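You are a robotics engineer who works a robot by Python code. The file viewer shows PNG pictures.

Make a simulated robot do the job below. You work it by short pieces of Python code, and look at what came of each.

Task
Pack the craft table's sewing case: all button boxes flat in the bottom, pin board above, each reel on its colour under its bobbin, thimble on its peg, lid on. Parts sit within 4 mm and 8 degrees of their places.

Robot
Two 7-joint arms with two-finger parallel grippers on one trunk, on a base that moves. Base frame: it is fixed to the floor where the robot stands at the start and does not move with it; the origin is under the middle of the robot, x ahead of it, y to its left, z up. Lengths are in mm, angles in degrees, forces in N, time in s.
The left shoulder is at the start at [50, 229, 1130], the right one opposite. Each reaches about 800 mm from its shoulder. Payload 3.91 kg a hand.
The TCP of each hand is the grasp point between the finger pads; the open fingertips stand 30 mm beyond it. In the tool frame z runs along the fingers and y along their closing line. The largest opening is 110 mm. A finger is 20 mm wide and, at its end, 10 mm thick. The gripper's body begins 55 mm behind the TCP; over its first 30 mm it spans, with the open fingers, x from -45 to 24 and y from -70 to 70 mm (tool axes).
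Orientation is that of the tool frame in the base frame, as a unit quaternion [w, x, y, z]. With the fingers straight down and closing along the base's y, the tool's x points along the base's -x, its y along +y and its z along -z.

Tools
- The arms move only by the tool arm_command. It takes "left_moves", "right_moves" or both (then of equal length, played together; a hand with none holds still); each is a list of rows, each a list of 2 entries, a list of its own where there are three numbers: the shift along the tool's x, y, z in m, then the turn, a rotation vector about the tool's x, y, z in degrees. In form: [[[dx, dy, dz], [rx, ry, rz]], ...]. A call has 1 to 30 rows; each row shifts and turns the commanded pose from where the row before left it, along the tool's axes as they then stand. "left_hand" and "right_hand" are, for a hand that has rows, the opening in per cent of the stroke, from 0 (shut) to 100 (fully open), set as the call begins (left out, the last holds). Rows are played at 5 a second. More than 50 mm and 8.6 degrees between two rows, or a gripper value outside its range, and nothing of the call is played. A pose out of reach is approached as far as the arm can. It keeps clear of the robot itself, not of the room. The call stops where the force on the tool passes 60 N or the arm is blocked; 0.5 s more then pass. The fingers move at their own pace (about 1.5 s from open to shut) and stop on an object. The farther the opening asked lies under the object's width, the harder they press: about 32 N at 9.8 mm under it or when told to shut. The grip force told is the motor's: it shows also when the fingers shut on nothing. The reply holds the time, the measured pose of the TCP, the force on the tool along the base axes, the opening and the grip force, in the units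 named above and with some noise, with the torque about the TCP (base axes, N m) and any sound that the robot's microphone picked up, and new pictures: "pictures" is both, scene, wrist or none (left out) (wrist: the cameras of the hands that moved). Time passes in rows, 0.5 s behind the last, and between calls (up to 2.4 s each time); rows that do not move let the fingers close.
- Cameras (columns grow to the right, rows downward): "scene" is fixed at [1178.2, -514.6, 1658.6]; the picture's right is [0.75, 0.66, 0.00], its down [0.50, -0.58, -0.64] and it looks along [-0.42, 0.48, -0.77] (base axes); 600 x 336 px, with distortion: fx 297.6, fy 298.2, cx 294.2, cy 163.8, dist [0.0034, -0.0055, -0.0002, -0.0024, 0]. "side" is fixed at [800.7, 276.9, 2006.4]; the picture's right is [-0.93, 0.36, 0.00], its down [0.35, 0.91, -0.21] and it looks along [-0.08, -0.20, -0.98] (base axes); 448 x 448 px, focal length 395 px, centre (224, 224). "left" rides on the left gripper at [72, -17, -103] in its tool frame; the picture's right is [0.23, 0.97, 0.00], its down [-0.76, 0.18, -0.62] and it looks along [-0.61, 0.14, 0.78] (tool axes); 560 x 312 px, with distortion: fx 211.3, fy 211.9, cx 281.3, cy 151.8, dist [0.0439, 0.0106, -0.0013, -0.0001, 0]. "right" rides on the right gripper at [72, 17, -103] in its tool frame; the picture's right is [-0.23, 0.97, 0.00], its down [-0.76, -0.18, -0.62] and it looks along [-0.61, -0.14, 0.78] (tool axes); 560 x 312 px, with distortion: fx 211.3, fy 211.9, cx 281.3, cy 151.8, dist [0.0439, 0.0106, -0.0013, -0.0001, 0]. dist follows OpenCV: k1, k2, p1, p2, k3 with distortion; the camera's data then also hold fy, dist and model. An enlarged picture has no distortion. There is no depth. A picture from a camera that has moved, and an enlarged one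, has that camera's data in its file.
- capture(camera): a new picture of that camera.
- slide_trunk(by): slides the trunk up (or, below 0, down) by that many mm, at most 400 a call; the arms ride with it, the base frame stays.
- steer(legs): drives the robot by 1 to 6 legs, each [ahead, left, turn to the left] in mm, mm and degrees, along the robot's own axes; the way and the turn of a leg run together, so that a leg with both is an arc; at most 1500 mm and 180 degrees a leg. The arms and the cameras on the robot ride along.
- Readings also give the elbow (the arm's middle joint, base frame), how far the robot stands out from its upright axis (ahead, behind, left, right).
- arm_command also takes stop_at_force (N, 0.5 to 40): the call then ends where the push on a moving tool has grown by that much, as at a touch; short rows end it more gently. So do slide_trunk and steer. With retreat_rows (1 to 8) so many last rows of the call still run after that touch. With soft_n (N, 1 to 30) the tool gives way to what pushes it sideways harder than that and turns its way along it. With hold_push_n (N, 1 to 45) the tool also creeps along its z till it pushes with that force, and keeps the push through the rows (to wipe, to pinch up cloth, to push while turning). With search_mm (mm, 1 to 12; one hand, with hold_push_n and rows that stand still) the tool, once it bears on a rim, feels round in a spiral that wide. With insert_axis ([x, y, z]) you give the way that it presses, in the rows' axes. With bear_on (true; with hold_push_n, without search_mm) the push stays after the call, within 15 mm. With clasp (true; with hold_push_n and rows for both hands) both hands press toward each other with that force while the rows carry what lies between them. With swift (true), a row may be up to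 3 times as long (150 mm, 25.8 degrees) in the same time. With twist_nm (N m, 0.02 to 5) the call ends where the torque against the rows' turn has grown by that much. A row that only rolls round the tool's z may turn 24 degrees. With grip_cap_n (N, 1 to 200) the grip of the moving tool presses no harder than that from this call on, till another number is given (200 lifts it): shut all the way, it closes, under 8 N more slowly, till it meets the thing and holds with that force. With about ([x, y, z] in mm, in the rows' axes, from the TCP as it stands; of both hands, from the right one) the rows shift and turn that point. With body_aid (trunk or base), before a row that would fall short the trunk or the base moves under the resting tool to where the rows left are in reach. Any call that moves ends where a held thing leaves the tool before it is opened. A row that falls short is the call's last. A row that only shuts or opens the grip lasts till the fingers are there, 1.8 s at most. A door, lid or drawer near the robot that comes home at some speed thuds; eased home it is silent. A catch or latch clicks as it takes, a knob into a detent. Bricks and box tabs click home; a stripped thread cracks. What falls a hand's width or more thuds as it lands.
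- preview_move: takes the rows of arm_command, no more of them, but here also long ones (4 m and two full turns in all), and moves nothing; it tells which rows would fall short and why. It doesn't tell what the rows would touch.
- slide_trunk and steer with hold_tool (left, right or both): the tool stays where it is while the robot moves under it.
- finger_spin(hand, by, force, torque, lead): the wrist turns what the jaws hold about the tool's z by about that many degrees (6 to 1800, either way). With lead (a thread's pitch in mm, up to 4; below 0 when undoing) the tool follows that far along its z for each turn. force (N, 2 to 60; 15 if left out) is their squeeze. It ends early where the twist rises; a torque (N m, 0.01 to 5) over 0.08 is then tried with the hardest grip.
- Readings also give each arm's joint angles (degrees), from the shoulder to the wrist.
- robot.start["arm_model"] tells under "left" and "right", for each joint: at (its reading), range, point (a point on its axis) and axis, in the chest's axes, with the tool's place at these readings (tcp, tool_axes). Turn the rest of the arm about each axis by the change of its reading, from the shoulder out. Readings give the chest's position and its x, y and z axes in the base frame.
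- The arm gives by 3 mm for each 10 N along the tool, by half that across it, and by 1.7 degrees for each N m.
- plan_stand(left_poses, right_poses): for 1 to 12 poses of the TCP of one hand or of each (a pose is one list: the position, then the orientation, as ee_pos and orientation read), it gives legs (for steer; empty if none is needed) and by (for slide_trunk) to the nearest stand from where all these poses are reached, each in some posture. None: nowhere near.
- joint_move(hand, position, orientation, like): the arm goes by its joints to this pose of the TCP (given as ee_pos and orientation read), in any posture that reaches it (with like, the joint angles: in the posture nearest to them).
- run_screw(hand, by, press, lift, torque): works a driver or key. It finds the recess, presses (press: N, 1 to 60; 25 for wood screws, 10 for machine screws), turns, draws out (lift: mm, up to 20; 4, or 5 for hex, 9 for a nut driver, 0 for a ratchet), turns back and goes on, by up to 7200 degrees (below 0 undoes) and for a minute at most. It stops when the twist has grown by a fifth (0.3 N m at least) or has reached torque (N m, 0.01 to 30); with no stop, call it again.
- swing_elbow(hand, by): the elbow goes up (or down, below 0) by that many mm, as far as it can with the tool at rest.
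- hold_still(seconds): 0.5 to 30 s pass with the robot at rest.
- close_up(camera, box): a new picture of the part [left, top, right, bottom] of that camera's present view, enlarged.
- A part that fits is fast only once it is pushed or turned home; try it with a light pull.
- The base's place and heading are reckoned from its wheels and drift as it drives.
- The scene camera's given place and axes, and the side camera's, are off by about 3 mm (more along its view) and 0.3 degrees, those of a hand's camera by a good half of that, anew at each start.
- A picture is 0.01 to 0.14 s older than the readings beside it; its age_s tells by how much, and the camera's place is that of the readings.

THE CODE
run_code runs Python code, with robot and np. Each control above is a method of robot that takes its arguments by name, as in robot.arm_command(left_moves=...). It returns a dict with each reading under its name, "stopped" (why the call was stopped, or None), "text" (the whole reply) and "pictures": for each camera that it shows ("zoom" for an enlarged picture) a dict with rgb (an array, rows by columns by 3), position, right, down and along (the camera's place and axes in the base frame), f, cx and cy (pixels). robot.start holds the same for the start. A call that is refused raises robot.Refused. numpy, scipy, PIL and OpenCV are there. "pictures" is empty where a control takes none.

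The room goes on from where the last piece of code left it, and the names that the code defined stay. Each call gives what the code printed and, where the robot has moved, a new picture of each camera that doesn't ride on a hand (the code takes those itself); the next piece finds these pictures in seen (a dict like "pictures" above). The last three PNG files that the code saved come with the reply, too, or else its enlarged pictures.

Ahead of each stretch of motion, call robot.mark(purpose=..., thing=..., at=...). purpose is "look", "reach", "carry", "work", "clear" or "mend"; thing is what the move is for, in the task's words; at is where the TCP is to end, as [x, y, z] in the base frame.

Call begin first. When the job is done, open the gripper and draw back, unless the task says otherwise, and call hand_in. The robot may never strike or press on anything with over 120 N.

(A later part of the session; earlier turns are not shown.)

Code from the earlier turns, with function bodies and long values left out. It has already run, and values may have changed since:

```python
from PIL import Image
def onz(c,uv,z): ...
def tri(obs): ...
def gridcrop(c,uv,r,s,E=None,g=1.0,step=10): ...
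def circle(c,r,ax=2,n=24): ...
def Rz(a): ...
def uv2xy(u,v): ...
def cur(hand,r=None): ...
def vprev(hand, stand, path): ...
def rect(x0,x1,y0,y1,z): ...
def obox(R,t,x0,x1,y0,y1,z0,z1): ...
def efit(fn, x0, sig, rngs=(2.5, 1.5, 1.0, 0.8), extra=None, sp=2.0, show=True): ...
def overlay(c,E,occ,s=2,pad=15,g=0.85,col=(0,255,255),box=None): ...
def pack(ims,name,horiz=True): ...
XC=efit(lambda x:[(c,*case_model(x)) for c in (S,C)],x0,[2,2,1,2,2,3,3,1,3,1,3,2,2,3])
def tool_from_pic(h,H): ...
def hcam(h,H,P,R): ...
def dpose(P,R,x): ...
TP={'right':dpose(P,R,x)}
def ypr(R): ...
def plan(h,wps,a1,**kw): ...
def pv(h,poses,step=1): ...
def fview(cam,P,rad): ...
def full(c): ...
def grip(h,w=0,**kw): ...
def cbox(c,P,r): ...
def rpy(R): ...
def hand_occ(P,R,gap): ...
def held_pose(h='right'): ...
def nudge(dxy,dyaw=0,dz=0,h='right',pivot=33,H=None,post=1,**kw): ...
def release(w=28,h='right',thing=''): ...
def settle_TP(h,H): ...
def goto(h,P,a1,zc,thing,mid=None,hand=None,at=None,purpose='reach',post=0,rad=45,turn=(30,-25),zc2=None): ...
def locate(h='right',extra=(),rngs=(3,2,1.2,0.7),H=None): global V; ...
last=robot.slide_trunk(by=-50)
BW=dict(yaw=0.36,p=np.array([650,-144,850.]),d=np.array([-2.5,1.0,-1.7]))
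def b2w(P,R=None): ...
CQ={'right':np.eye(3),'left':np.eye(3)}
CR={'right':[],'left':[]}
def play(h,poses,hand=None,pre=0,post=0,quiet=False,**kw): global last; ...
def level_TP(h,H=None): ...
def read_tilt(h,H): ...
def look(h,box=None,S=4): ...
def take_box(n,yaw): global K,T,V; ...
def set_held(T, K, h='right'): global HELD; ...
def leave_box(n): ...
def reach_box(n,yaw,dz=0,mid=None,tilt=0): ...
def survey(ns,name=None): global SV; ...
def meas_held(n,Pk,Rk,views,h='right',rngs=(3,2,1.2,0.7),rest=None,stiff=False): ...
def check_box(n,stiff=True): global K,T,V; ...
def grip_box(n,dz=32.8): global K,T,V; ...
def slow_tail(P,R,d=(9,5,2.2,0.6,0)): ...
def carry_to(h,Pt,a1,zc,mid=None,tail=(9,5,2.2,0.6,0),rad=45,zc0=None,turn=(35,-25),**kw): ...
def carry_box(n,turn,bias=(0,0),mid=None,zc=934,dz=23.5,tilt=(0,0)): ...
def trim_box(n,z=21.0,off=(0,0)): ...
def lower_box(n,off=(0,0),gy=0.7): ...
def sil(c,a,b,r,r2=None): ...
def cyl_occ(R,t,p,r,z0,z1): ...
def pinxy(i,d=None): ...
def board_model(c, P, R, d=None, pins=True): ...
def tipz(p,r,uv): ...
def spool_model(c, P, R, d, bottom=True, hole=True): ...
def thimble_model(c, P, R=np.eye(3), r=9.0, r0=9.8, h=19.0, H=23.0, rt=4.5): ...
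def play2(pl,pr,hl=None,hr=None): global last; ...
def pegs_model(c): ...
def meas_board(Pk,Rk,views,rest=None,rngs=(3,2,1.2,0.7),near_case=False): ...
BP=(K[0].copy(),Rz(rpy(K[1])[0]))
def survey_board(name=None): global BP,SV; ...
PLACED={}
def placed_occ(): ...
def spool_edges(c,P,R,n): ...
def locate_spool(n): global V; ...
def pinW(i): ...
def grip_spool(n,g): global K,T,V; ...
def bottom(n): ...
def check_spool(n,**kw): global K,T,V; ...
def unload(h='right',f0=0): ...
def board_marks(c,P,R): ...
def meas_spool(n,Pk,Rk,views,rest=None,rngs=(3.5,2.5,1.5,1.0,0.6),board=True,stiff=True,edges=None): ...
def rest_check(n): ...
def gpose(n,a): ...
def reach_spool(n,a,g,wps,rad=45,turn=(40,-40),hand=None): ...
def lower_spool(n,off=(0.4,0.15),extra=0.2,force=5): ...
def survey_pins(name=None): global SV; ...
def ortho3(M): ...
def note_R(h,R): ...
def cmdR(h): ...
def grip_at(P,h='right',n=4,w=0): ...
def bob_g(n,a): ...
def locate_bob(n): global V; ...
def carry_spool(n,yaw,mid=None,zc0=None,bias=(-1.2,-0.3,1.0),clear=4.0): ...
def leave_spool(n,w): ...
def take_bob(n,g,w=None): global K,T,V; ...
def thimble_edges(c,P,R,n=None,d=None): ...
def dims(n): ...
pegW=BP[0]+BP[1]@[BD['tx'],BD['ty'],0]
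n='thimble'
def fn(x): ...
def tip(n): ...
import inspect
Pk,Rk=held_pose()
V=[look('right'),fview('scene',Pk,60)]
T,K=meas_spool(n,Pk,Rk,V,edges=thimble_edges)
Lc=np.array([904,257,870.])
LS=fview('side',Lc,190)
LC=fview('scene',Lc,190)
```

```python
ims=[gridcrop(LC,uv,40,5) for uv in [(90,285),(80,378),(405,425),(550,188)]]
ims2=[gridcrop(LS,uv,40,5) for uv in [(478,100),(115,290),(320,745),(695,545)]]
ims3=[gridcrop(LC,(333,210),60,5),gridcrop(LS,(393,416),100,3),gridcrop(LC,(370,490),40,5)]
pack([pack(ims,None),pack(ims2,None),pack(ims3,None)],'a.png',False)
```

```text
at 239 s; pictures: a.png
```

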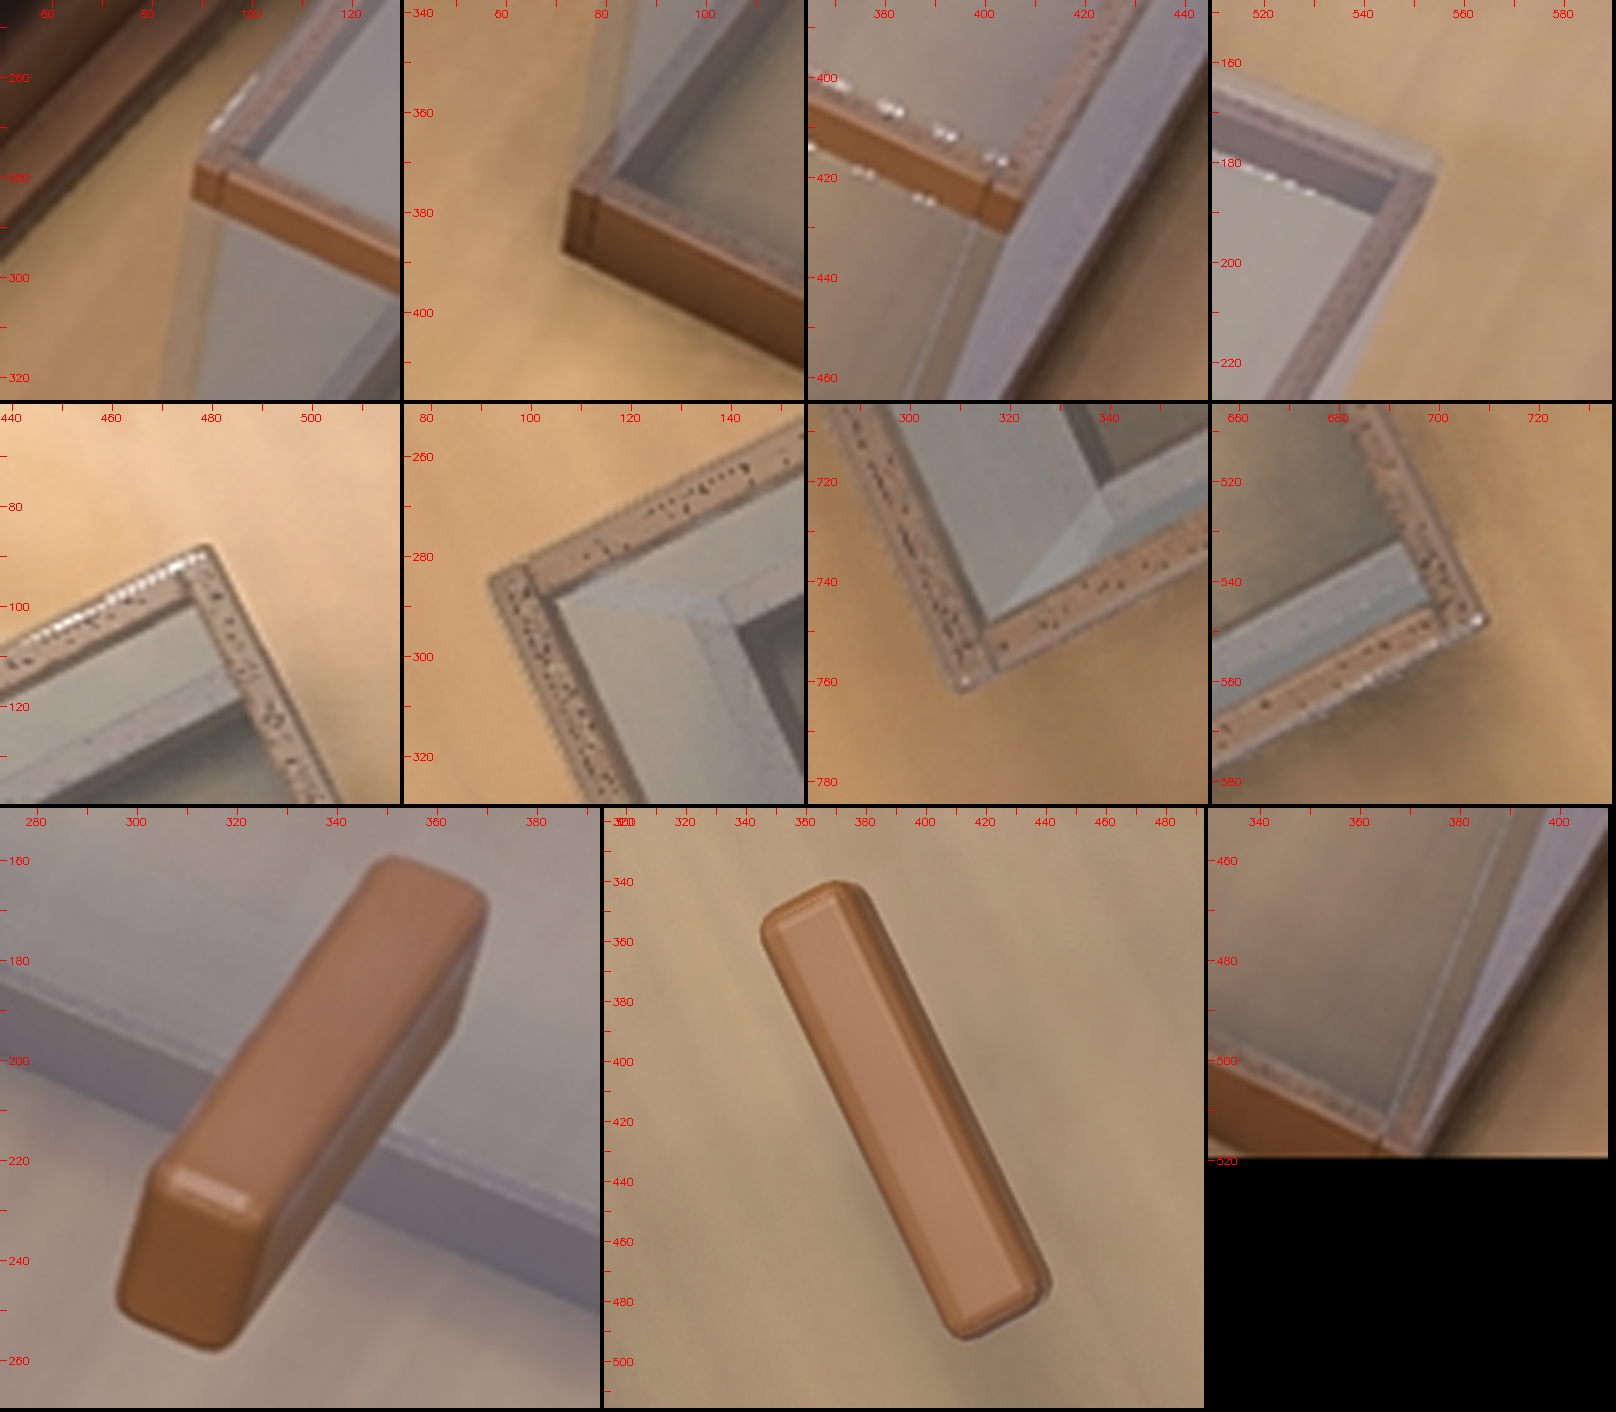

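View /workdir/runs/start0/a.png

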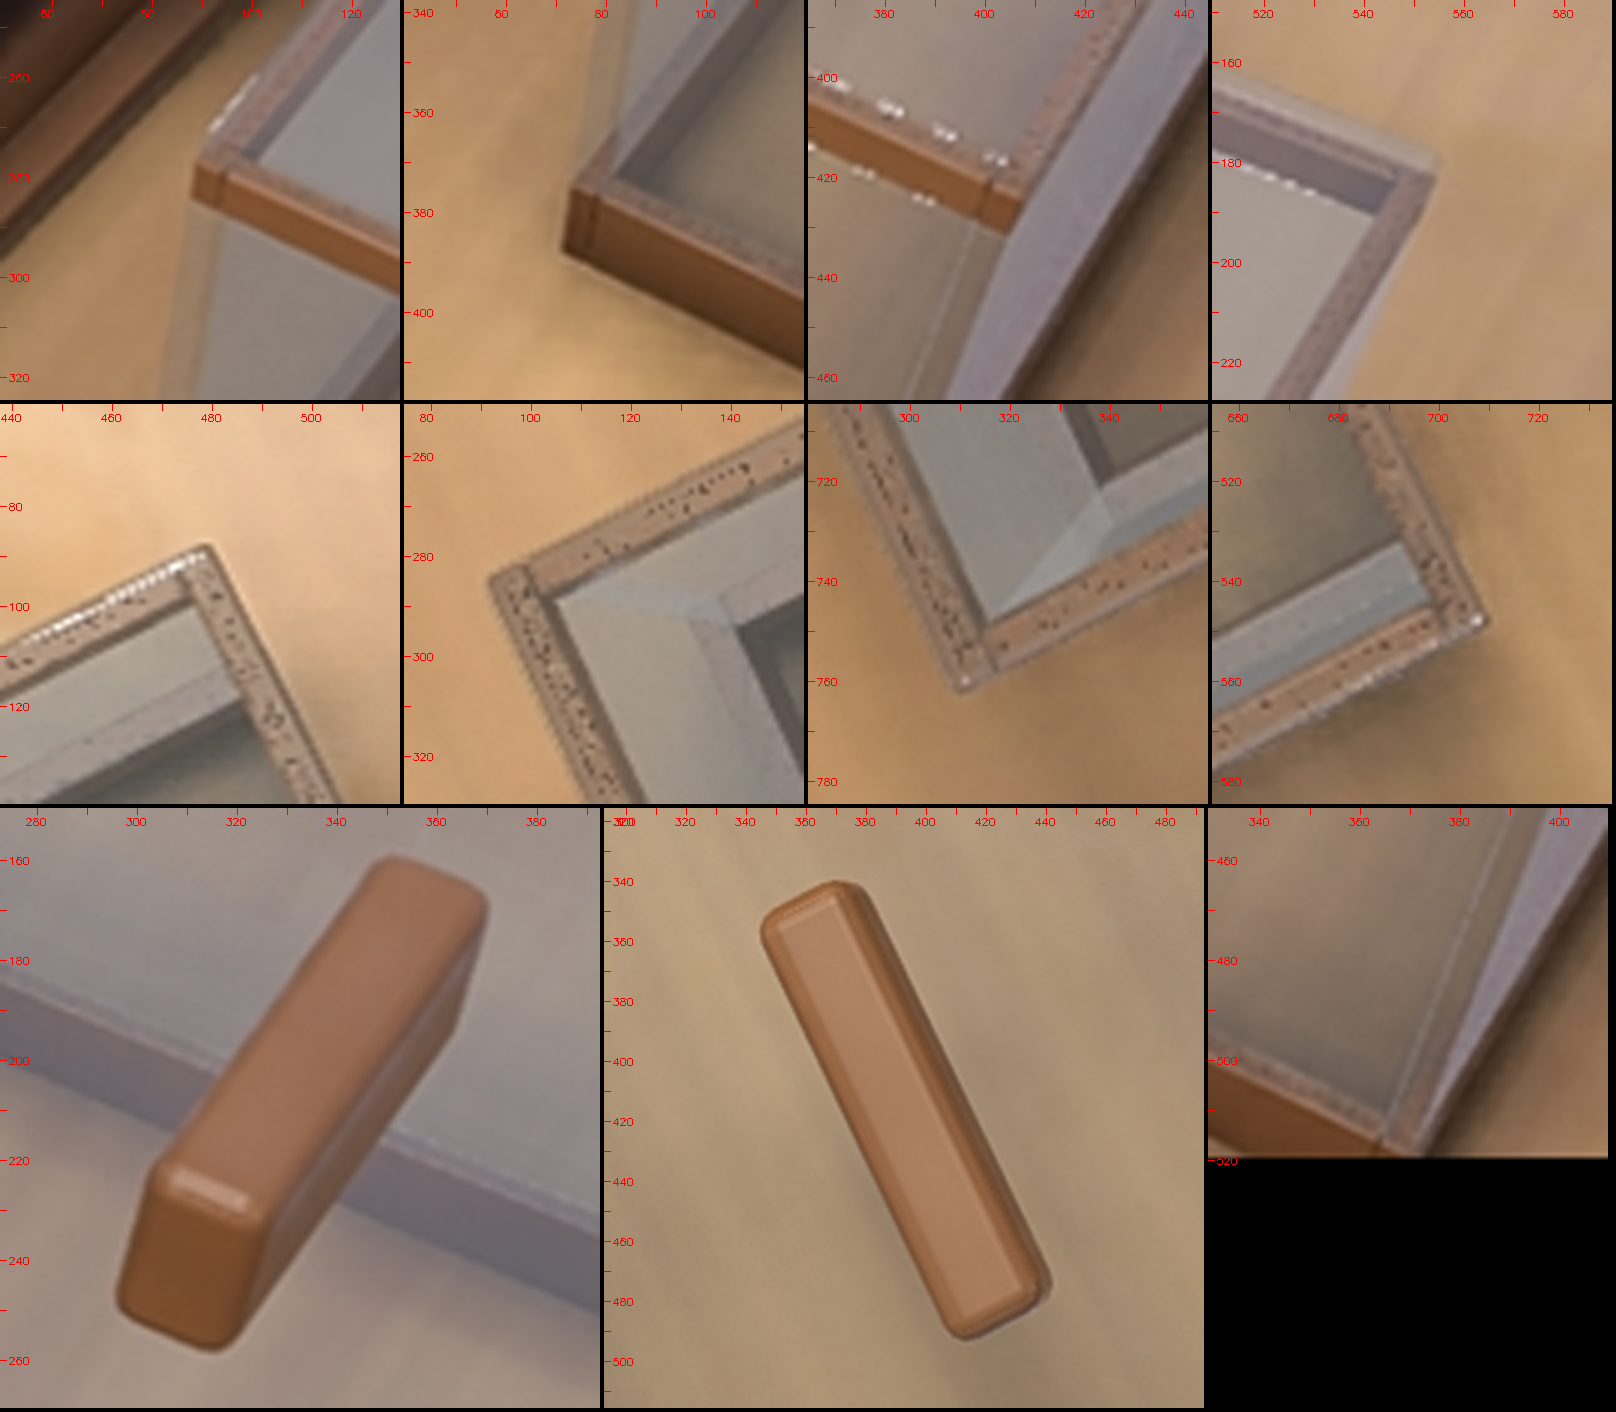

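```python
LD=dict(ax=99.8,ay=117.0,t=4.0,H=102.5,ht=6.0,hb=12.0,kx=8.0,ky=35.0,kh=28.0,kr=3.5)
def rbox_sil(cb,half,ctr,r):
    # outline of a rounded box seen from cb (body frame): the 6 hull edges, shortened
    h=np.array(half)-r; E=[]
    for ax in range(3):
        i,j=[k for k in range(3) if k!=ax]
        for si in (-1,1):
            for sj in (-1,1):
                m=np.array(ctr,float); m[i]+=si*h[i]; m[j]+=sj*h[j]
                v=cb-m; nn=np.zeros(3); nn[i],nn[j]=-v[j],v[i]; nn/=np.linalg.norm(nn)
                if nn[i]*si<0: nn=-nn
                ok=nn[j]*sj>=0
                a=m+nn*r; d=np.zeros(3); d[ax]=h[ax]
                E.append((a-d,a+d) if ok else (a+[0,0,-5000],a+[0,0.3,-5000]))
    return E
def lid_edges(c,P,R,d=None,handle=True):
    # origin: middle of the lid's lower rim
    d=d or LD; ax,ay,t,H,ht,hb=[d[k] for k in ('ax','ay','t','H','ht','hb')]; cb=(c['position']-P)@R
    E=rect(-ax,ax,-ay,ay,H)+rect(-ax+t,ax-t,-ay+t,ay-t,H)+rect(-ax,ax,-ay,ay,H-ht)+rect(-ax+t,ax-t,-ay+t,ay-t,H-ht)
    E+=rect(-ax,ax,-ay,ay,hb)+rect(-ax+t,ax-t,-ay+t,ay-t,hb)+rect(-ax,ax,-ay,ay,0.2)+rect(-ax+t,ax-t,-ay+t,ay-t,0.2)
    if handle: E+=rbox_sil(cb,(d['kx'],d['ky'],d['kh']/2),(0,0,H+d['kh']/2),d['kr'])
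    occ=[]
    for z0,z1 in ((H-ht,H),(0,hb)):
        occ+=[obox(R,P,ax-t,ax,-ay,ay,z0,z1),obox(R,P,-ax,-ax+t,-ay,ay,z0,z1),obox(R,P,-ax,ax,ay-t,ay,z0,z1),obox(R,P,-ax,ax,-ay,-ay+t,z0,z1)]
    occ.append(obox(R,P,-d['kx']+2,d['kx']-2,-d['ky']+2,d['ky']-2,H+1,H+d['kh']-2))
    return np.array(E,float)@R.T+P,occ
ks=['ax','ay','t','H','ht','hb','kx','ky','kh','kr']
LC=fview('scene',np.array([904,257,850.]),215)
ho=hand_occ(*TP['right'],36)
def fn(x):
    d=dict(zip(ks,x[4:])); o=[]
    for c in (LS,LC):
        e,oc=lid_edges(c,x[:3],Rz(x[3]),d); o.append((c,e,oc+ho))
    return o
x0=np.r_[905.7,259.2,796.5,6.45,[LD[k] for k in ks]]
x=efit(fn,x0,[2,2,2,1]+[1,1,.5,2,1,1,1,1,2,1],rngs=(2,1.5,1,0.7),sp=2)
print(x[:4],dict(zip(ks,np.round(x[4:],2))),efit.sd)
pack([overlay(*m,s=1.6) for m in fn(x)],'a.png')
```

```text
edge fit: n, median |e| mm [(2442, 0.14), (2441, 0.14)]
[905.71 258.62 797.25   6.46] {'ax': np.float64(100.15), 'ay': np.float64(117.06), 't': np.float64(3.95), 'H': np.float64(102.05), 'ht': np.float64(5.84), 'hb': np.float64(13.26), 'kx': np.float64(7.54), 'ky': np.float64(34.8), 'kh': np.float64(30.28), 'kr': np.float64(3.54)} [0.02 0.02 0.08 0.01 0.02 0.02 0.03 0.08 0.07 0.08 0.09 0.12 0.32 0.47]
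at 239 s; pictures: none, as the robot has not moved
```

View /workdir/runs/start0/a.png

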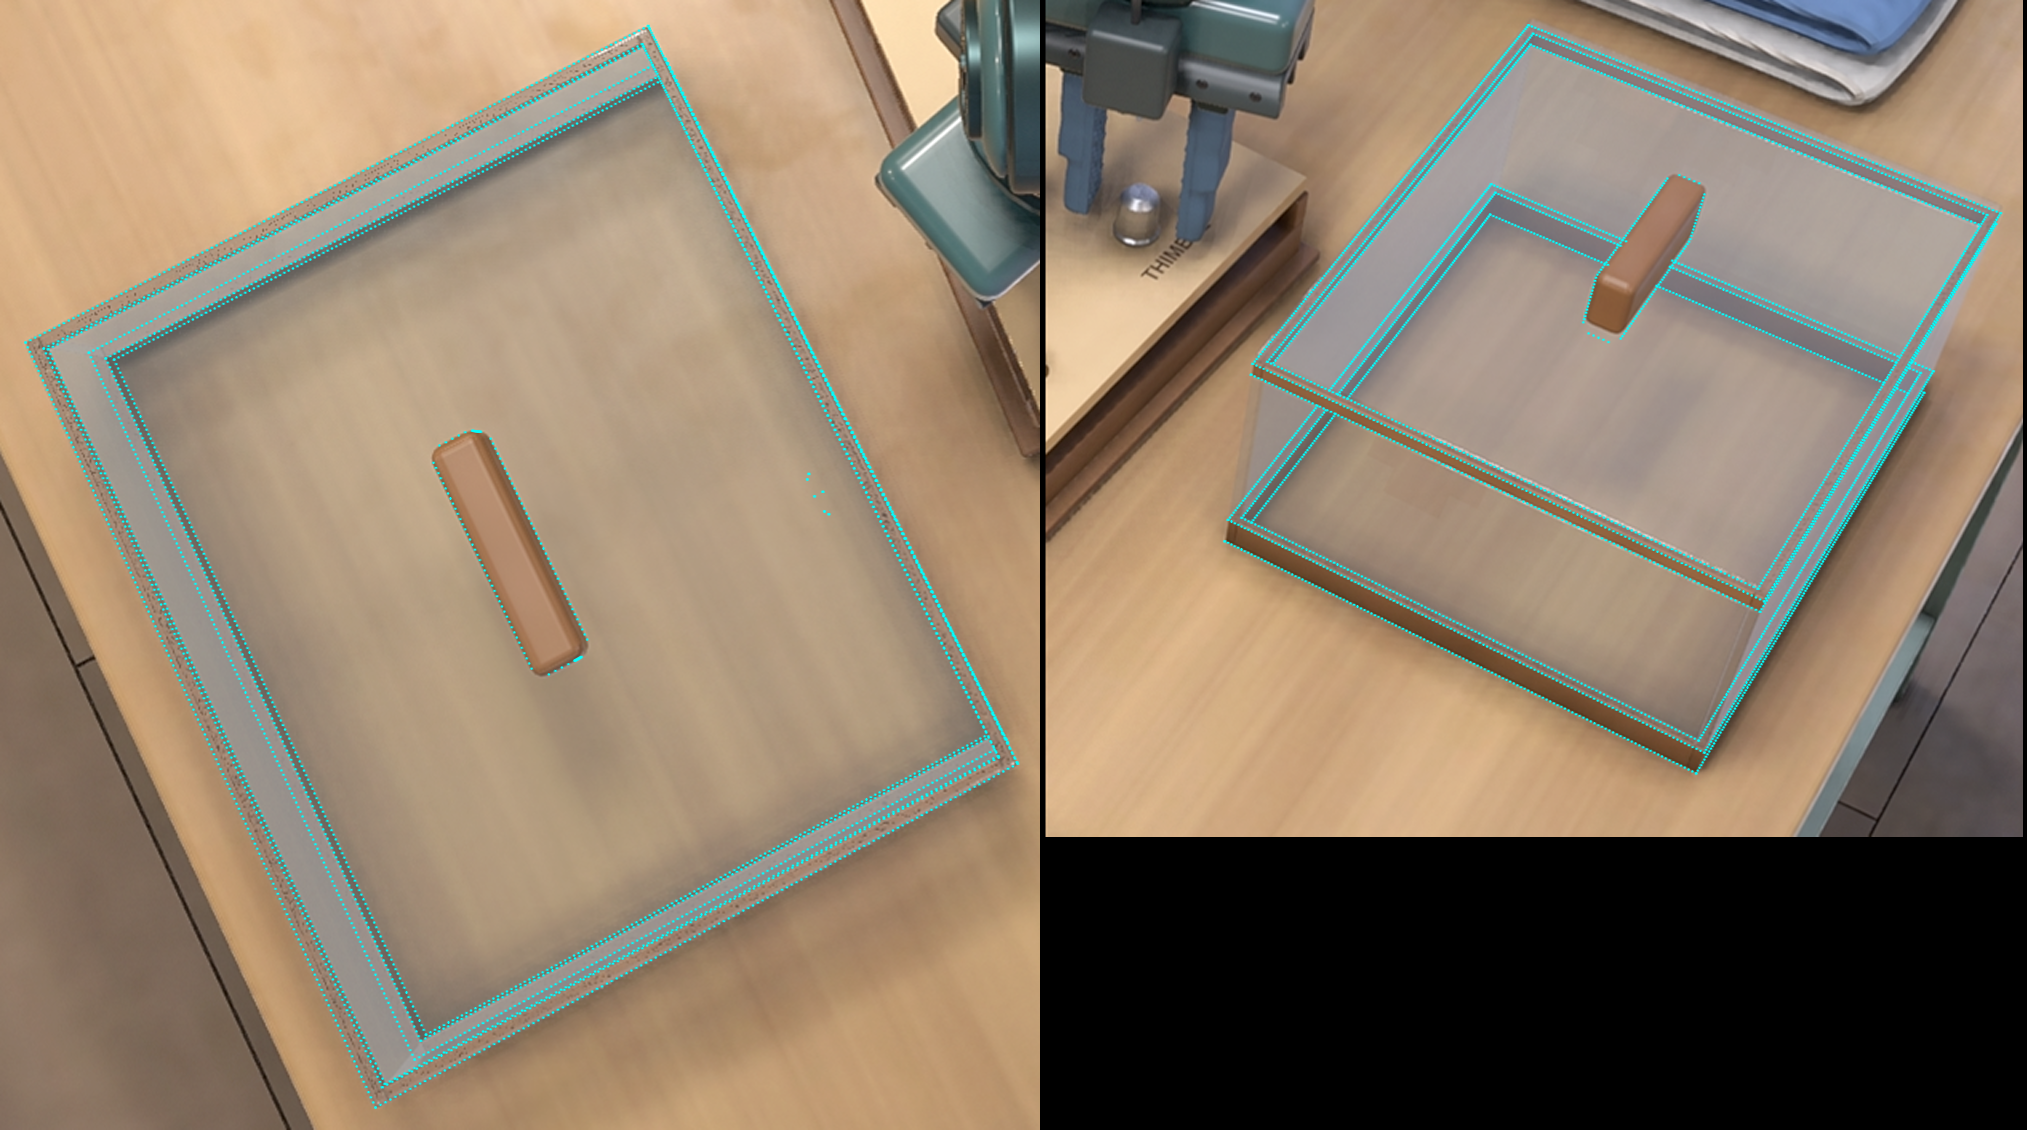

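```python
LD.update(dict(zip(ks,x[4:]))); LD.update(kh=26.,k0=4.)
def lid_edges(c,P,R,d=None,handle=True):
    d=d or LD; ax,ay,t,H,ht,hb=[d[k] for k in ('ax','ay','t','H','ht','hb')]; cb=(c['position']-P)@R
    E=rect(-ax,ax,-ay,ay,H)+rect(-ax+t,ax-t,-ay+t,ay-t,H)+rect(-ax,ax,-ay,ay,H-ht)+rect(-ax+t,ax-t,-ay+t,ay-t,H-ht)
    E+=rect(-ax,ax,-ay,ay,hb)+rect(-ax+t,ax-t,-ay+t,ay-t,hb)+rect(-ax,ax,-ay,ay,0.2)+rect(-ax+t,ax-t,-ay+t,ay-t,0.2)
    if handle: E+=rbox_sil(cb,(d['kx'],d['ky'],d['kh']/2),(0,0,H+d['k0']+d['kh']/2),d['kr'])
    occ=[obox(R,P,-900,900,-900,900,-4000,-3000)]
    for z0,z1 in ((H-ht,H),(0,hb)):
        occ+=[obox(R,P,ax-t,ax,-ay,ay,z0,z1),obox(R,P,-ax,-ax+t,-ay,ay,z0,z1),obox(R,P,-ax,ax,ay-t,ay,z0,z1),obox(R,P,-ax,ax,-ay,-ay+t,z0,z1)]
    occ.append(obox(R,P,-d['kx']+2,d['kx']-2,-d['ky']+2,d['ky']-2,H+d['k0']+1,H+d['k0']+d['kh']-2))
    return np.array(E,float)@R.T+P,occ
ks=['ax','ay','t','H','ht','hb','kx','ky','kh','kr','k0']
x=efit(fn,np.r_[x[:4],[LD[k] for k in ks]],[2,2,2,1]+[1,1,.5,2,1,1,1,1,2,1,2],rngs=(1.5,1,0.7),sp=2)
print(x[:4],{k:round(float(v),2) for k,v in zip(ks,x[4:])})
LD.update(dict(zip(ks,x[4:]))); LP=(x[:3].copy(),Rz(x[3]))
m=fn(x); pack([overlay(*q,s=4,box=cbox(q[0],LP[0]+[0,0,118],95)) for q in m],'a.png')
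print('handle top z',LP[0][2]+LD['H']+LD['k0']+LD['kh'],'lid top',LP[0][2]+LD['H']+LD['k0'])
print(last['text'])
print(TP['left'],TP['right'])
```

```text
edge fit: n, median |e| mm [(2433, 0.14), (2437, 0.13)]
[905.71 258.63 797.22   6.46] {'ax': 100.15, 'ay': 117.06, 't': 3.95, 'H': 102.06, 'ht': 5.83, 'hb': 13.28, 'kx': 7.96, 'ky': 34.88, 'kh': 25.1, 'kr': 4.22, 'k0': 4.57}
handle top z 928.9587324232605 lid top 903.8583748949969
t: 239.1
left_ee_pos: [404.9, 329.0, 1010.2]
left_orientation: [0.003, -0.297, 0.955, -0.002]
left_wrist_force: [-0.7, 0.5, 0.6]
left_mean force: [-0.17, -0.34, 0.08]
left_wrist_torque: [-0.02, 0.01, 0.02]
left_finger_gap: 37.2
left_finger_force: 0.2
left_joint angles: [87.8, 45.4, -85.2, 100.8, 89.1, -93.1, 48.5]
left_elbow: [108.5, 383.9, 1182.3]
right_ee_pos: [719.2, 202.1, 893.2]
right_orientation: [0.001, 0.577, 0.817, 0.003]
right_wrist_force: [0.1, 0.8, 0.5]
right_mean force: [0.32, 0.59, 1.09]
right_wrist_torque: [0.04, -0.02, -0.02]
right_finger_gap: 36.3
right_finger_force: 0.1
right_joint angles: [77.4, 4.7, -83.3, 34.7, -101.9, 82.5, -38.3]
right_elbow: [600.5, -75.0, 1126.6]
right joints allow a turn about the tool's z of: [210.0, -130.0]
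trunk travel left (down, up): [-408.0, 95.0]
robot x, y, heading: [179.6, -125.8, 41.3]
stands out: [689.0, 295.0, 500.0, 299.0]
chest position: [184.1, -130.2, 1190.8]
chest axes: [[0.7519, 0.6592, 0.0], [-0.6592, 0.7519, 0.0], [0.0, 0.0, 1.0]]
stops so far: 1
(array([ 400.,  330., 1010.]), array([[-0.82, -0.57,  0.  ],
       [-0.57,  0.82,  0.  ],
       [ 0.  ,  0.  , -1.  ]])) (array([714.28, 204.76, 891.86]), array([[-0.34,  0.94,  0.  ],
       [ 0.94,  0.34,  0.  ],
       [ 0.  ,  0.  , -1.  ]]))
at 239 s; pictures: a.png
```

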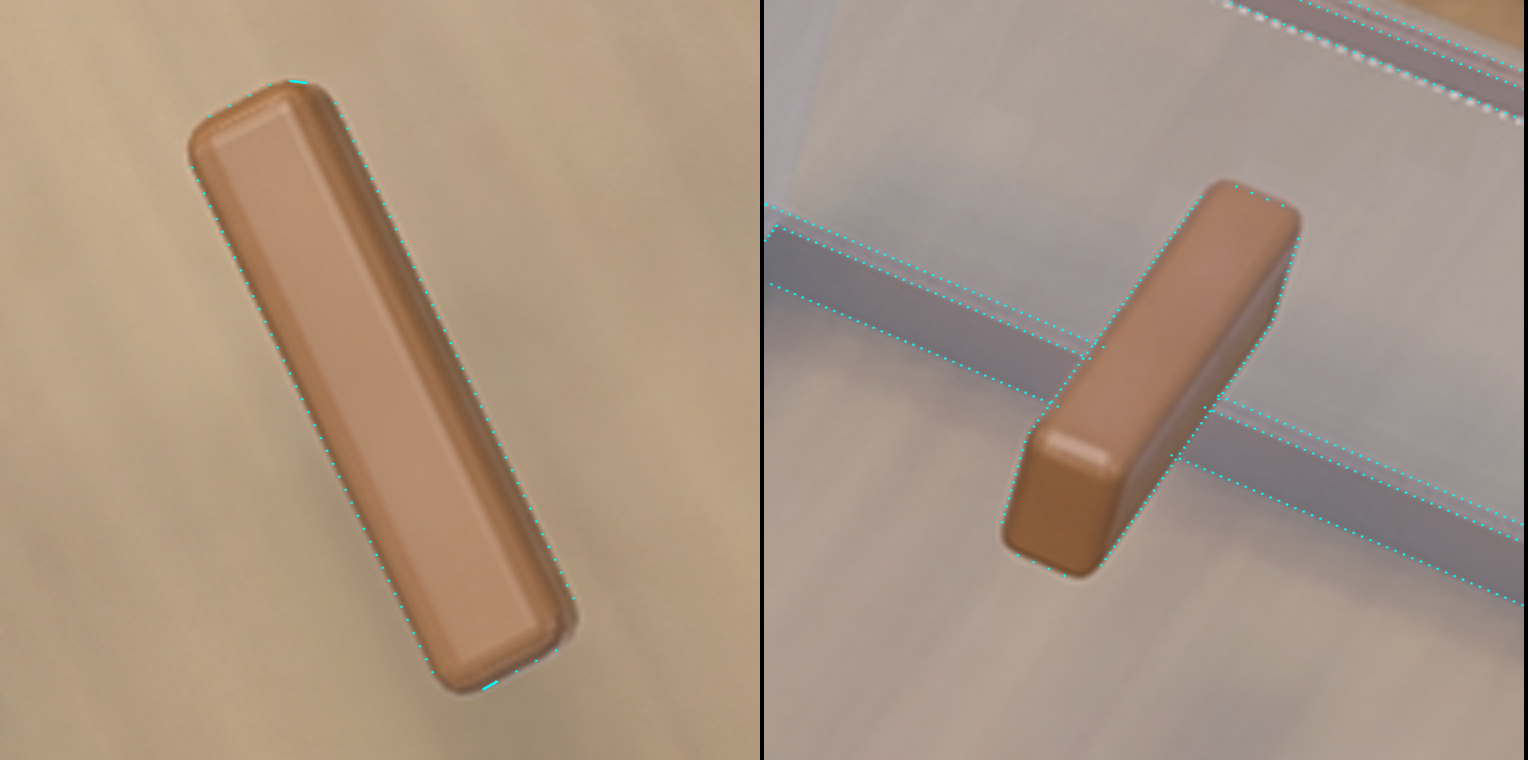

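View /workdir/runs/start0/a.png

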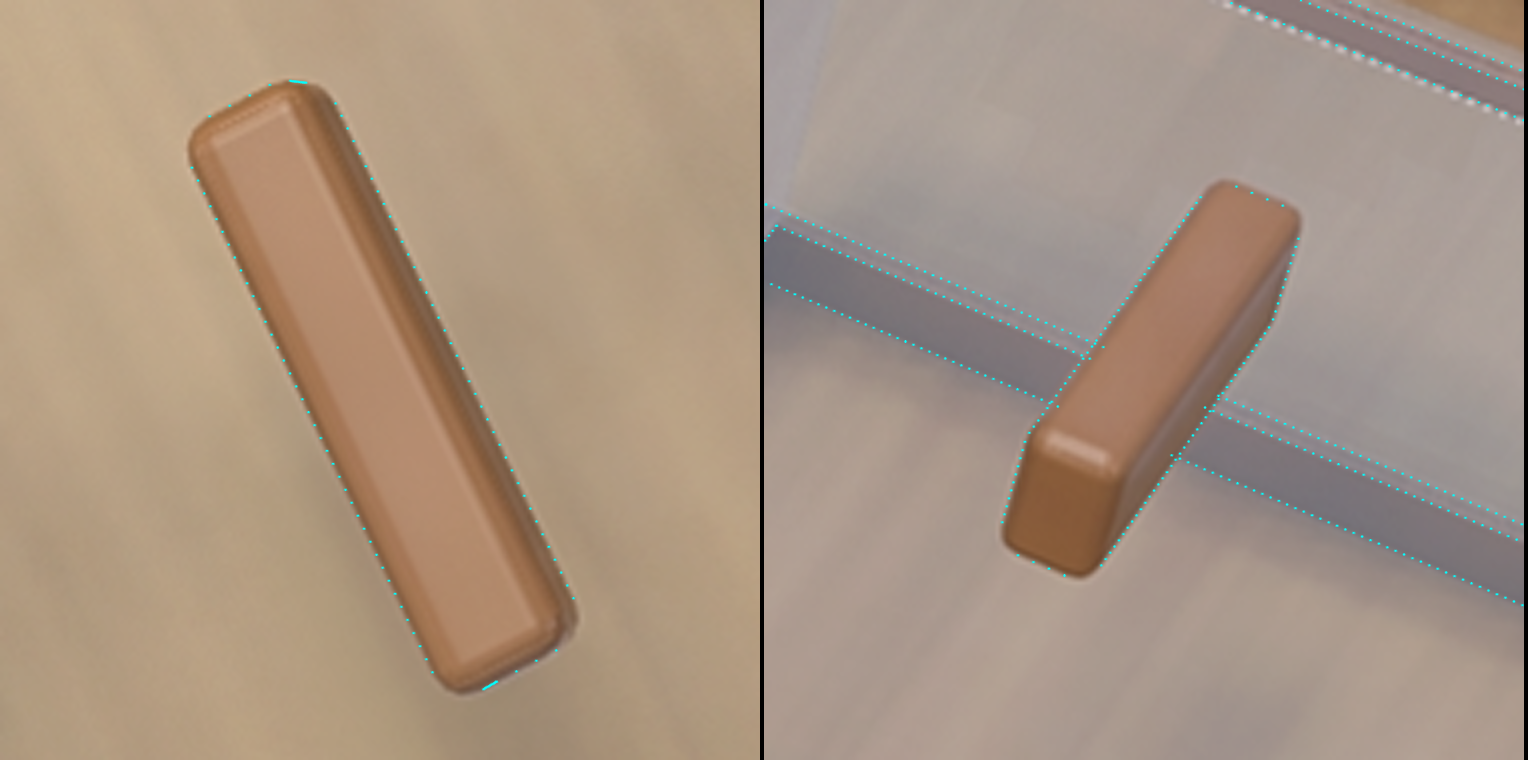

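```python
Ph=np.array([905.7,258.6,937.]); Pc=np.array([XC[0],XC[1],937+7.2])
path=[((740,215,975),-72,0),((Ph[0],Ph[1],975),-83.5,0),(Ph,-83.5,0),((Ph[0],Ph[1],1010),-83.5,0),((Ph[0]-20,Ph[1]-8,1055),-83.5,0),((Pc[0],Pc[1],1055),-87.7,0),(Pc,-87.7,0),(Pc+[0,0,60],-87.7,0),((480,-60,1020),-70,0)]
for st in [(-20,55,1190),(10,62,1190),(20,52,1190),(40,56,1190),(65,62,1190),(65,52,1190),(100,50,1190),(130,45,1190),(100,56,1190),(160,40,1190)]:
    th=np.radians(st[1]); sh=uv2xy(-286+50*np.cos(th)+229*np.sin(th),st[0]+50*np.sin(th)-229*np.cos(th))
    print(st,round(np.linalg.norm((sh-Ph)[:2])),round(np.linalg.norm((sh-Pc)[:2])),vprev('right',st,path)[:300].replace('\n',' | '))
sc=robot.start['pictures']['scene']
for uv in [(243,58),(256,55),(299,72),(280,30),(318,38)]: print(uv,onz(sc,np.array(uv,float),0))
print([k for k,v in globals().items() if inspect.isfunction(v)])
```

```text
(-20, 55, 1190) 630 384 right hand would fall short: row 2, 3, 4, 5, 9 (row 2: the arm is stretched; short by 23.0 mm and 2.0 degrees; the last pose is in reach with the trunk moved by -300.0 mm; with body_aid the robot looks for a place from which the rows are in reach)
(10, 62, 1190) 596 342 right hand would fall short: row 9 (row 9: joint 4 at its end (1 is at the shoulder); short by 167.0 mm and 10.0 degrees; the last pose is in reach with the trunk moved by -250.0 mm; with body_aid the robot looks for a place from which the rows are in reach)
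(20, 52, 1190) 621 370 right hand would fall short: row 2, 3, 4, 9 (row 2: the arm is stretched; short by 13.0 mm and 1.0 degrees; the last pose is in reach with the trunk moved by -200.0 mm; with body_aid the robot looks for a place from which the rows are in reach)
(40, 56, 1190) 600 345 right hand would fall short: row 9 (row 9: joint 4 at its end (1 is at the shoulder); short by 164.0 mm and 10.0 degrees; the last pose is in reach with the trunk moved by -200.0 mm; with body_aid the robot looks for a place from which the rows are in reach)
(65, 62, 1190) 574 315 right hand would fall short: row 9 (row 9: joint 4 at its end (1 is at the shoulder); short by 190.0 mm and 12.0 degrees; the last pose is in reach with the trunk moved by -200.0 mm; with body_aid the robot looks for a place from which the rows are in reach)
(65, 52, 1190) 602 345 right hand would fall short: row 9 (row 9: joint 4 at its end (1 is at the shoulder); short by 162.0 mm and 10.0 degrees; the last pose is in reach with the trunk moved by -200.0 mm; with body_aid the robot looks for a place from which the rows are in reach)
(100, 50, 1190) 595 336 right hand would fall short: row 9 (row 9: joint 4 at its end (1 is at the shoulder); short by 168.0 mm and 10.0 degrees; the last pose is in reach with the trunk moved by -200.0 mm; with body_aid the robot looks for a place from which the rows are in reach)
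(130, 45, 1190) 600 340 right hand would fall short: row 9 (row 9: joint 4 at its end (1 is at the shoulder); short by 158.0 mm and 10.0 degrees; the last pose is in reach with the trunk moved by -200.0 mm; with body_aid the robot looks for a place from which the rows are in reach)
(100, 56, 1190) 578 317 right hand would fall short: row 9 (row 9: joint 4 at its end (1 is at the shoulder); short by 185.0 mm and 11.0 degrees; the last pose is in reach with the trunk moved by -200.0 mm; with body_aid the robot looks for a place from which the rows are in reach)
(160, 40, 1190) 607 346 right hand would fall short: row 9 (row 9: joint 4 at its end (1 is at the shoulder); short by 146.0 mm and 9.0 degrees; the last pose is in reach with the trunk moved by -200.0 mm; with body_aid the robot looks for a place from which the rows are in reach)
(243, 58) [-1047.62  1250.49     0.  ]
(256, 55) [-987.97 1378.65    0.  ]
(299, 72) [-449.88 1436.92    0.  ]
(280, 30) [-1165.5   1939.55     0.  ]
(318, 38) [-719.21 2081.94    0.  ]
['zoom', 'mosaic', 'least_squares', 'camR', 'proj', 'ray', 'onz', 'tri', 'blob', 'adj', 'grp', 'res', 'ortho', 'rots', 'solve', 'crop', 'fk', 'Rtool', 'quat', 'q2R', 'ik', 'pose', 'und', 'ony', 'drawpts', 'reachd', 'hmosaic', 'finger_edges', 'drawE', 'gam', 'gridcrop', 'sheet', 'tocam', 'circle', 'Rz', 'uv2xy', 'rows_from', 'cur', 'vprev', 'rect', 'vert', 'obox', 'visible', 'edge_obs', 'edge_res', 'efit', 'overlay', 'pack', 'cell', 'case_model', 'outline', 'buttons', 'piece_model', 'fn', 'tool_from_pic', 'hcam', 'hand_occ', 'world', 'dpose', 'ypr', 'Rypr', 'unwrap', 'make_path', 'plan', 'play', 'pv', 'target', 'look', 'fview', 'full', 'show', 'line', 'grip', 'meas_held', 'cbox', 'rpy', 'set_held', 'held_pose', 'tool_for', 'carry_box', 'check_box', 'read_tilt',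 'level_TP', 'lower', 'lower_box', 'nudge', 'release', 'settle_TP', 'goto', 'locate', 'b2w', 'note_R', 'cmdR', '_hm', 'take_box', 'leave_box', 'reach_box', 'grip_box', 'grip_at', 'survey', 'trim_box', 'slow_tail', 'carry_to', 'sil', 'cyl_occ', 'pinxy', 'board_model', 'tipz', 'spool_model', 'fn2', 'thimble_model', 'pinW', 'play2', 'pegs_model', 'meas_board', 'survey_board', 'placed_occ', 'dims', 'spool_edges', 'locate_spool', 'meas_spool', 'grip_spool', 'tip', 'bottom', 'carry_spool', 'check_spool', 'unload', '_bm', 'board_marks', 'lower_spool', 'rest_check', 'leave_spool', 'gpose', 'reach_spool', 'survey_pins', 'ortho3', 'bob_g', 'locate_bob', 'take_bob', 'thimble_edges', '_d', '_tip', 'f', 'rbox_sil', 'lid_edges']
at 239 s; pictures: scene, side
```

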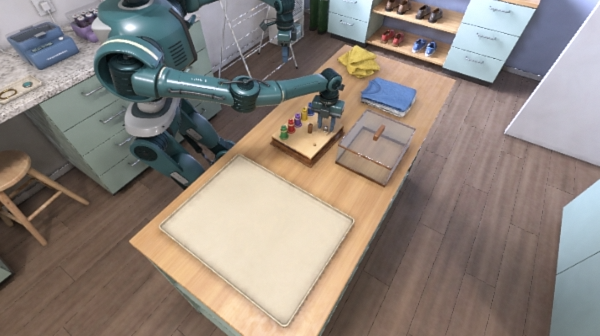

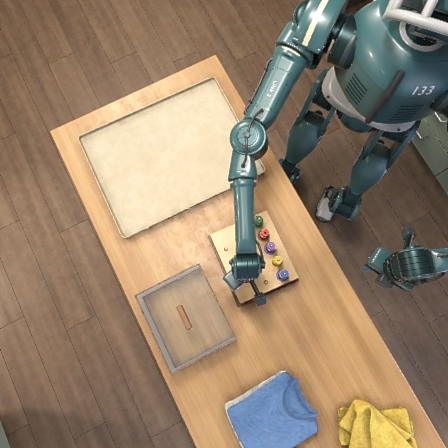

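```python
for uv,z in [((110,191),0),((185,128),0),((0,113),900),((105,62),900),((100,10),900)]: print(uv,onz(sc,np.array(uv,float),z))
sd=robot.start['pictures']['side']
for uv,z in [((448,165),0),((425,125),0),((448,120),900)]: print(uv,onz(sd,np.array(uv,float),z))
b=np.array(last['robot x, y, heading']); print((np.r_[b[:2],0]-[456,0,0])@Rz(7), (b2w(np.r_[b[:2],0])-[456,0,0])@Rz(7))
```

```text
(110, 191) [-504.52 -465.08   -0.  ]
(185, 128) [-632.93  234.34    0.  ]
(0, 113) [-259.14 -590.77  900.  ]
(105, 62) [-297.1  -150.13  900.  ]
(100, 10) [-846.92   98.48  900.  ]
(448, 165) [-596.41   -1.06    0.  ]
(425, 125) [-587.13 -253.48    0.  ]
(448, 120) [-37.5   -5.42 900.  ]
[-289.67  -91.18    0.  ] [-292.49  -92.8    -1.7 ]
at 239 s; pictures: none, as the robot has not moved
```

```python
P0=TP['right'][0]
Pt=np.array([728,206,975.])
ps=plan('right',[P0+[0,0,50],Pt],(-75,0,0),rad=25,turn=(30,1.0),vmax=35)
s=pv('right',ps); print(len(ps),s); assert s.startswith('every')
robot.mark(purpose='clear',thing='thimble',at=[float(v) for v in Pt])
play('right',ps,hand=40)
survey_pins('b.png')
h0=last['robot x, y, heading'][2]; legs=[]
for i,(du,dv) in enumerate([(-2,95),(1,95)]):
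    ch=Rz(7)@np.array([du,dv,0.]); th=11.; al=Rz(-(h0+th*i+th/2))@ch/np.sinc(th/2/180); legs.append([float(al[0]),float(al[1]),th])
print(legs)
```

```text
5 every row is in reach
t 240.5 5 rows; aim [728. 206. 975.] [-75.  -0.   0.] read-aim [-0.1   1.11  0.8 ] [-0.1  -0.09 -0.07] F [0.0, -0.3, 0.0] gap 40.3 0.0 q [85.1, 4.7, -79.7, 33.5, -100.9, 91.3, -35.2] cz 1187.4
edge fit: n, median |e| mm [(524, 0.1), (507, 0.13)]
board moved [-0.05  0.01 -0.  ]
b_red top off pin foot [ 0.41  0.25 49.31]
b_purple top off pin foot [ 0.45 -0.66 49.35]
b_blue top off pin foot [ 0.49 -0.51 49.17]
b_green top off pin foot [ 0.58 -0.18 49.24]
b_yellow top off pin foot [-0.2   0.54 49.3 ]
[[59.364983932122776, 74.38133484934569, 11.0], [74.36591276454146, 59.35895954482711, 11.0]]
at 241 s; pictures: scene, side, b.png
```

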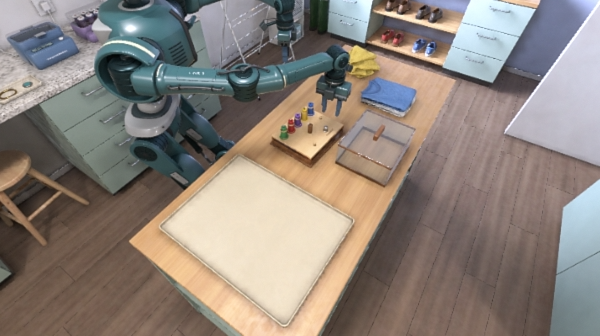

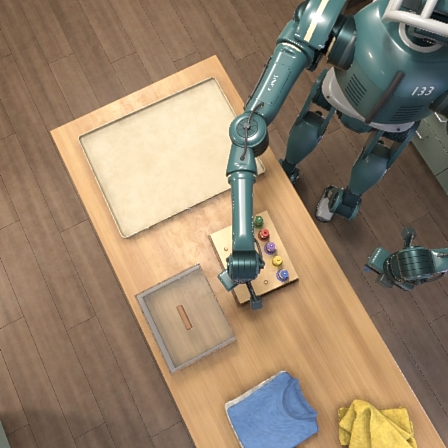

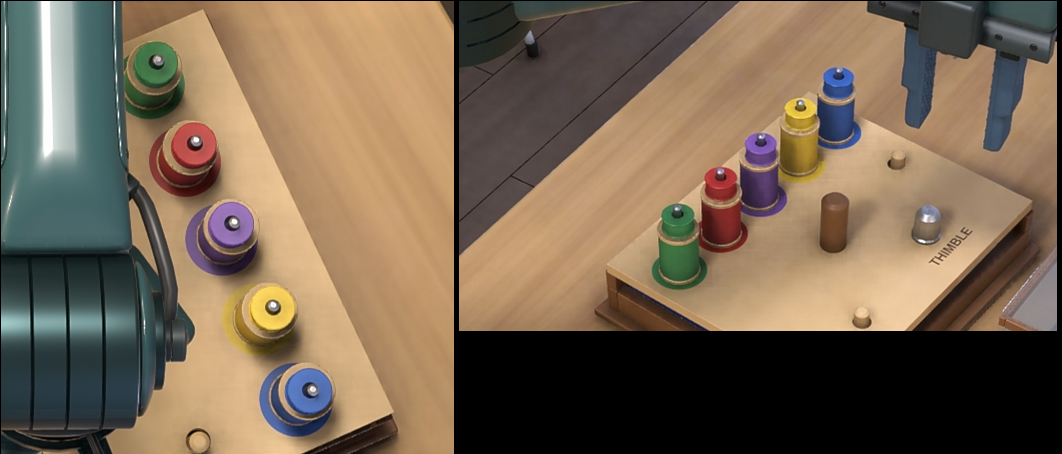

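```python
robot.mark(purpose='reach',thing='lid',at=[float(v) for v in Ph])
last=robot.steer(legs=legs,hold_tool='right')
print(last['text'])
b=np.array(last['robot x, y, heading']); print((np.r_[b[:2],0]-[456,0,0])@Rz(7))
```

```text
t: 245.3
left_ee_pos: [186.6, 567.3, 1009.0]
left_orientation: [0.003, -0.477, 0.879, -0.002]
left_wrist_force: [-0.2, 0.3, -0.1]
left_wrist_torque: [0.03, -0.01, -0.01]
left_finger_gap: 37.2
left_finger_force: 0.1
left_joint angles: [87.4, 45.4, -84.2, 100.8, 89.0, -93.9, 48.5]
left_elbow: [-104.5, 505.7, 1178.4]
right_ee_pos: [730.0, 210.7, 976.1]
right_orientation: [-0.002, 0.606, 0.795, 0.001]
right_wrist_force: [-0.1, -0.1, 0.6]
right_wrist_torque: [0.0, -0.03, 0.01]
right_finger_gap: 40.3
right_finger_force: 0.1
right_joint angles: [71.7, 83.9, -73.9, 105.3, -92.3, 88.2, -20.6]
right_elbow: [680.4, -88.6, 1174.7]
trunk travel left (down, up): [-407.0, 96.0]
robot x, y, heading: [160.4, 61.7, 63.5]
stands out: [516.0, 295.0, 500.0, 593.0]
chest position: [159.2, 58.8, 1186.6]
chest axes: [[0.4434, 0.8963, 0.0], [-0.8963, 0.4434, 0.0], [0.0, 0.0, 1.0]]
stops so far: 1
[-285.88   97.26    0.  ]
at 245 s; pictures: scene, side
```

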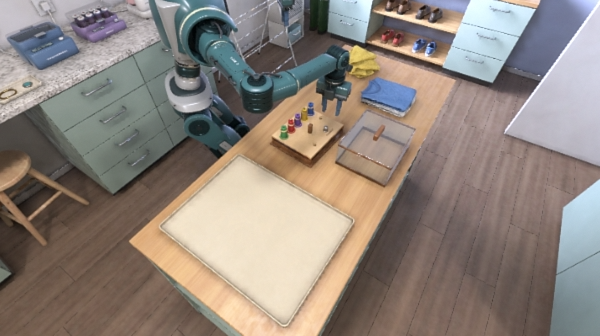

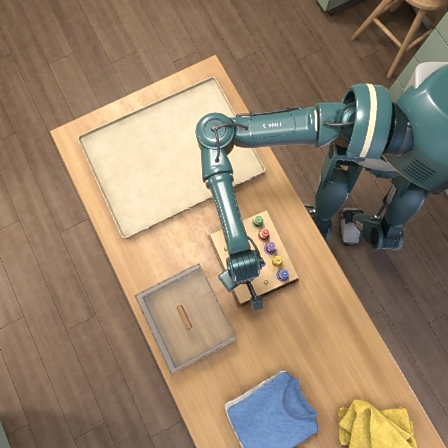

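```python
h='right'
CR[h]=[]; TP[h]=b2w(*cur(h)); CQ[h]=cur(h)[1]; note_R(h,cur(h)[1])
CR['left']=[]; TP['left']=b2w(*cur('left')); CQ['left']=cur('left')[1]; note_R('left',cur('left')[1])
H=look(h,[110,5,520,215],3)
Pr,Rr=tool_from_pic(h,H); P,R=b2w(Pr,Rr)
def static_edges(c,lid=True):
    e,oc=board_marks(c,*BP); E=[e]+[circle(q,dims(m)['r'],2,48) for m,q in PLACED.items() if m[0]=='b']
    e3,oc3=thimble_edges(c,K[0],K[1]); E.append(e3); oc=oc+oc3+placed_occ()
    if lid: e2,oc2=lid_edges(c,*LP); E.append(e2); oc=oc+oc2
    return np.concatenate(E),oc
def fn(x):
    p,r=dpose(P,R,x); c=hcam(h,H,p,r); e,oc=static_edges(c); return [(c,e,oc+hand_occ(p,r,41))]
def extra(x): return (ypr(dpose(P,R,x)[1])[1:]-ypr(Rr)[1:])/0.12
x=efit(fn,np.zeros(6),[4,4,2,.4,.4,1],rngs=(5,3.5,2.5,1.5,1,0.7),extra=extra,sp=2); print(x,efit.sd)
Tt=dpose(P,R,x); print(Tt[0],ypr(Tt[1]),Pr,ypr(Rr))
Image.fromarray(overlay(*fn(x)[0],s=1.3,box=full(H))).save('a.png')
```

```text
edge fit: n, median |e| mm [(904, 0.27)]
[ 0.11 -0.55 -0.47  0.29  0.01  0.12] [0.08 0.16 0.09 0.07 0.02 0.02]
[726.33 208.97 975.09] [-73.91  -0.6    0.12] [730.93 208.01 977.25] [-74.39  -0.32   0.05]
at 245 s; pictures: a.png
```

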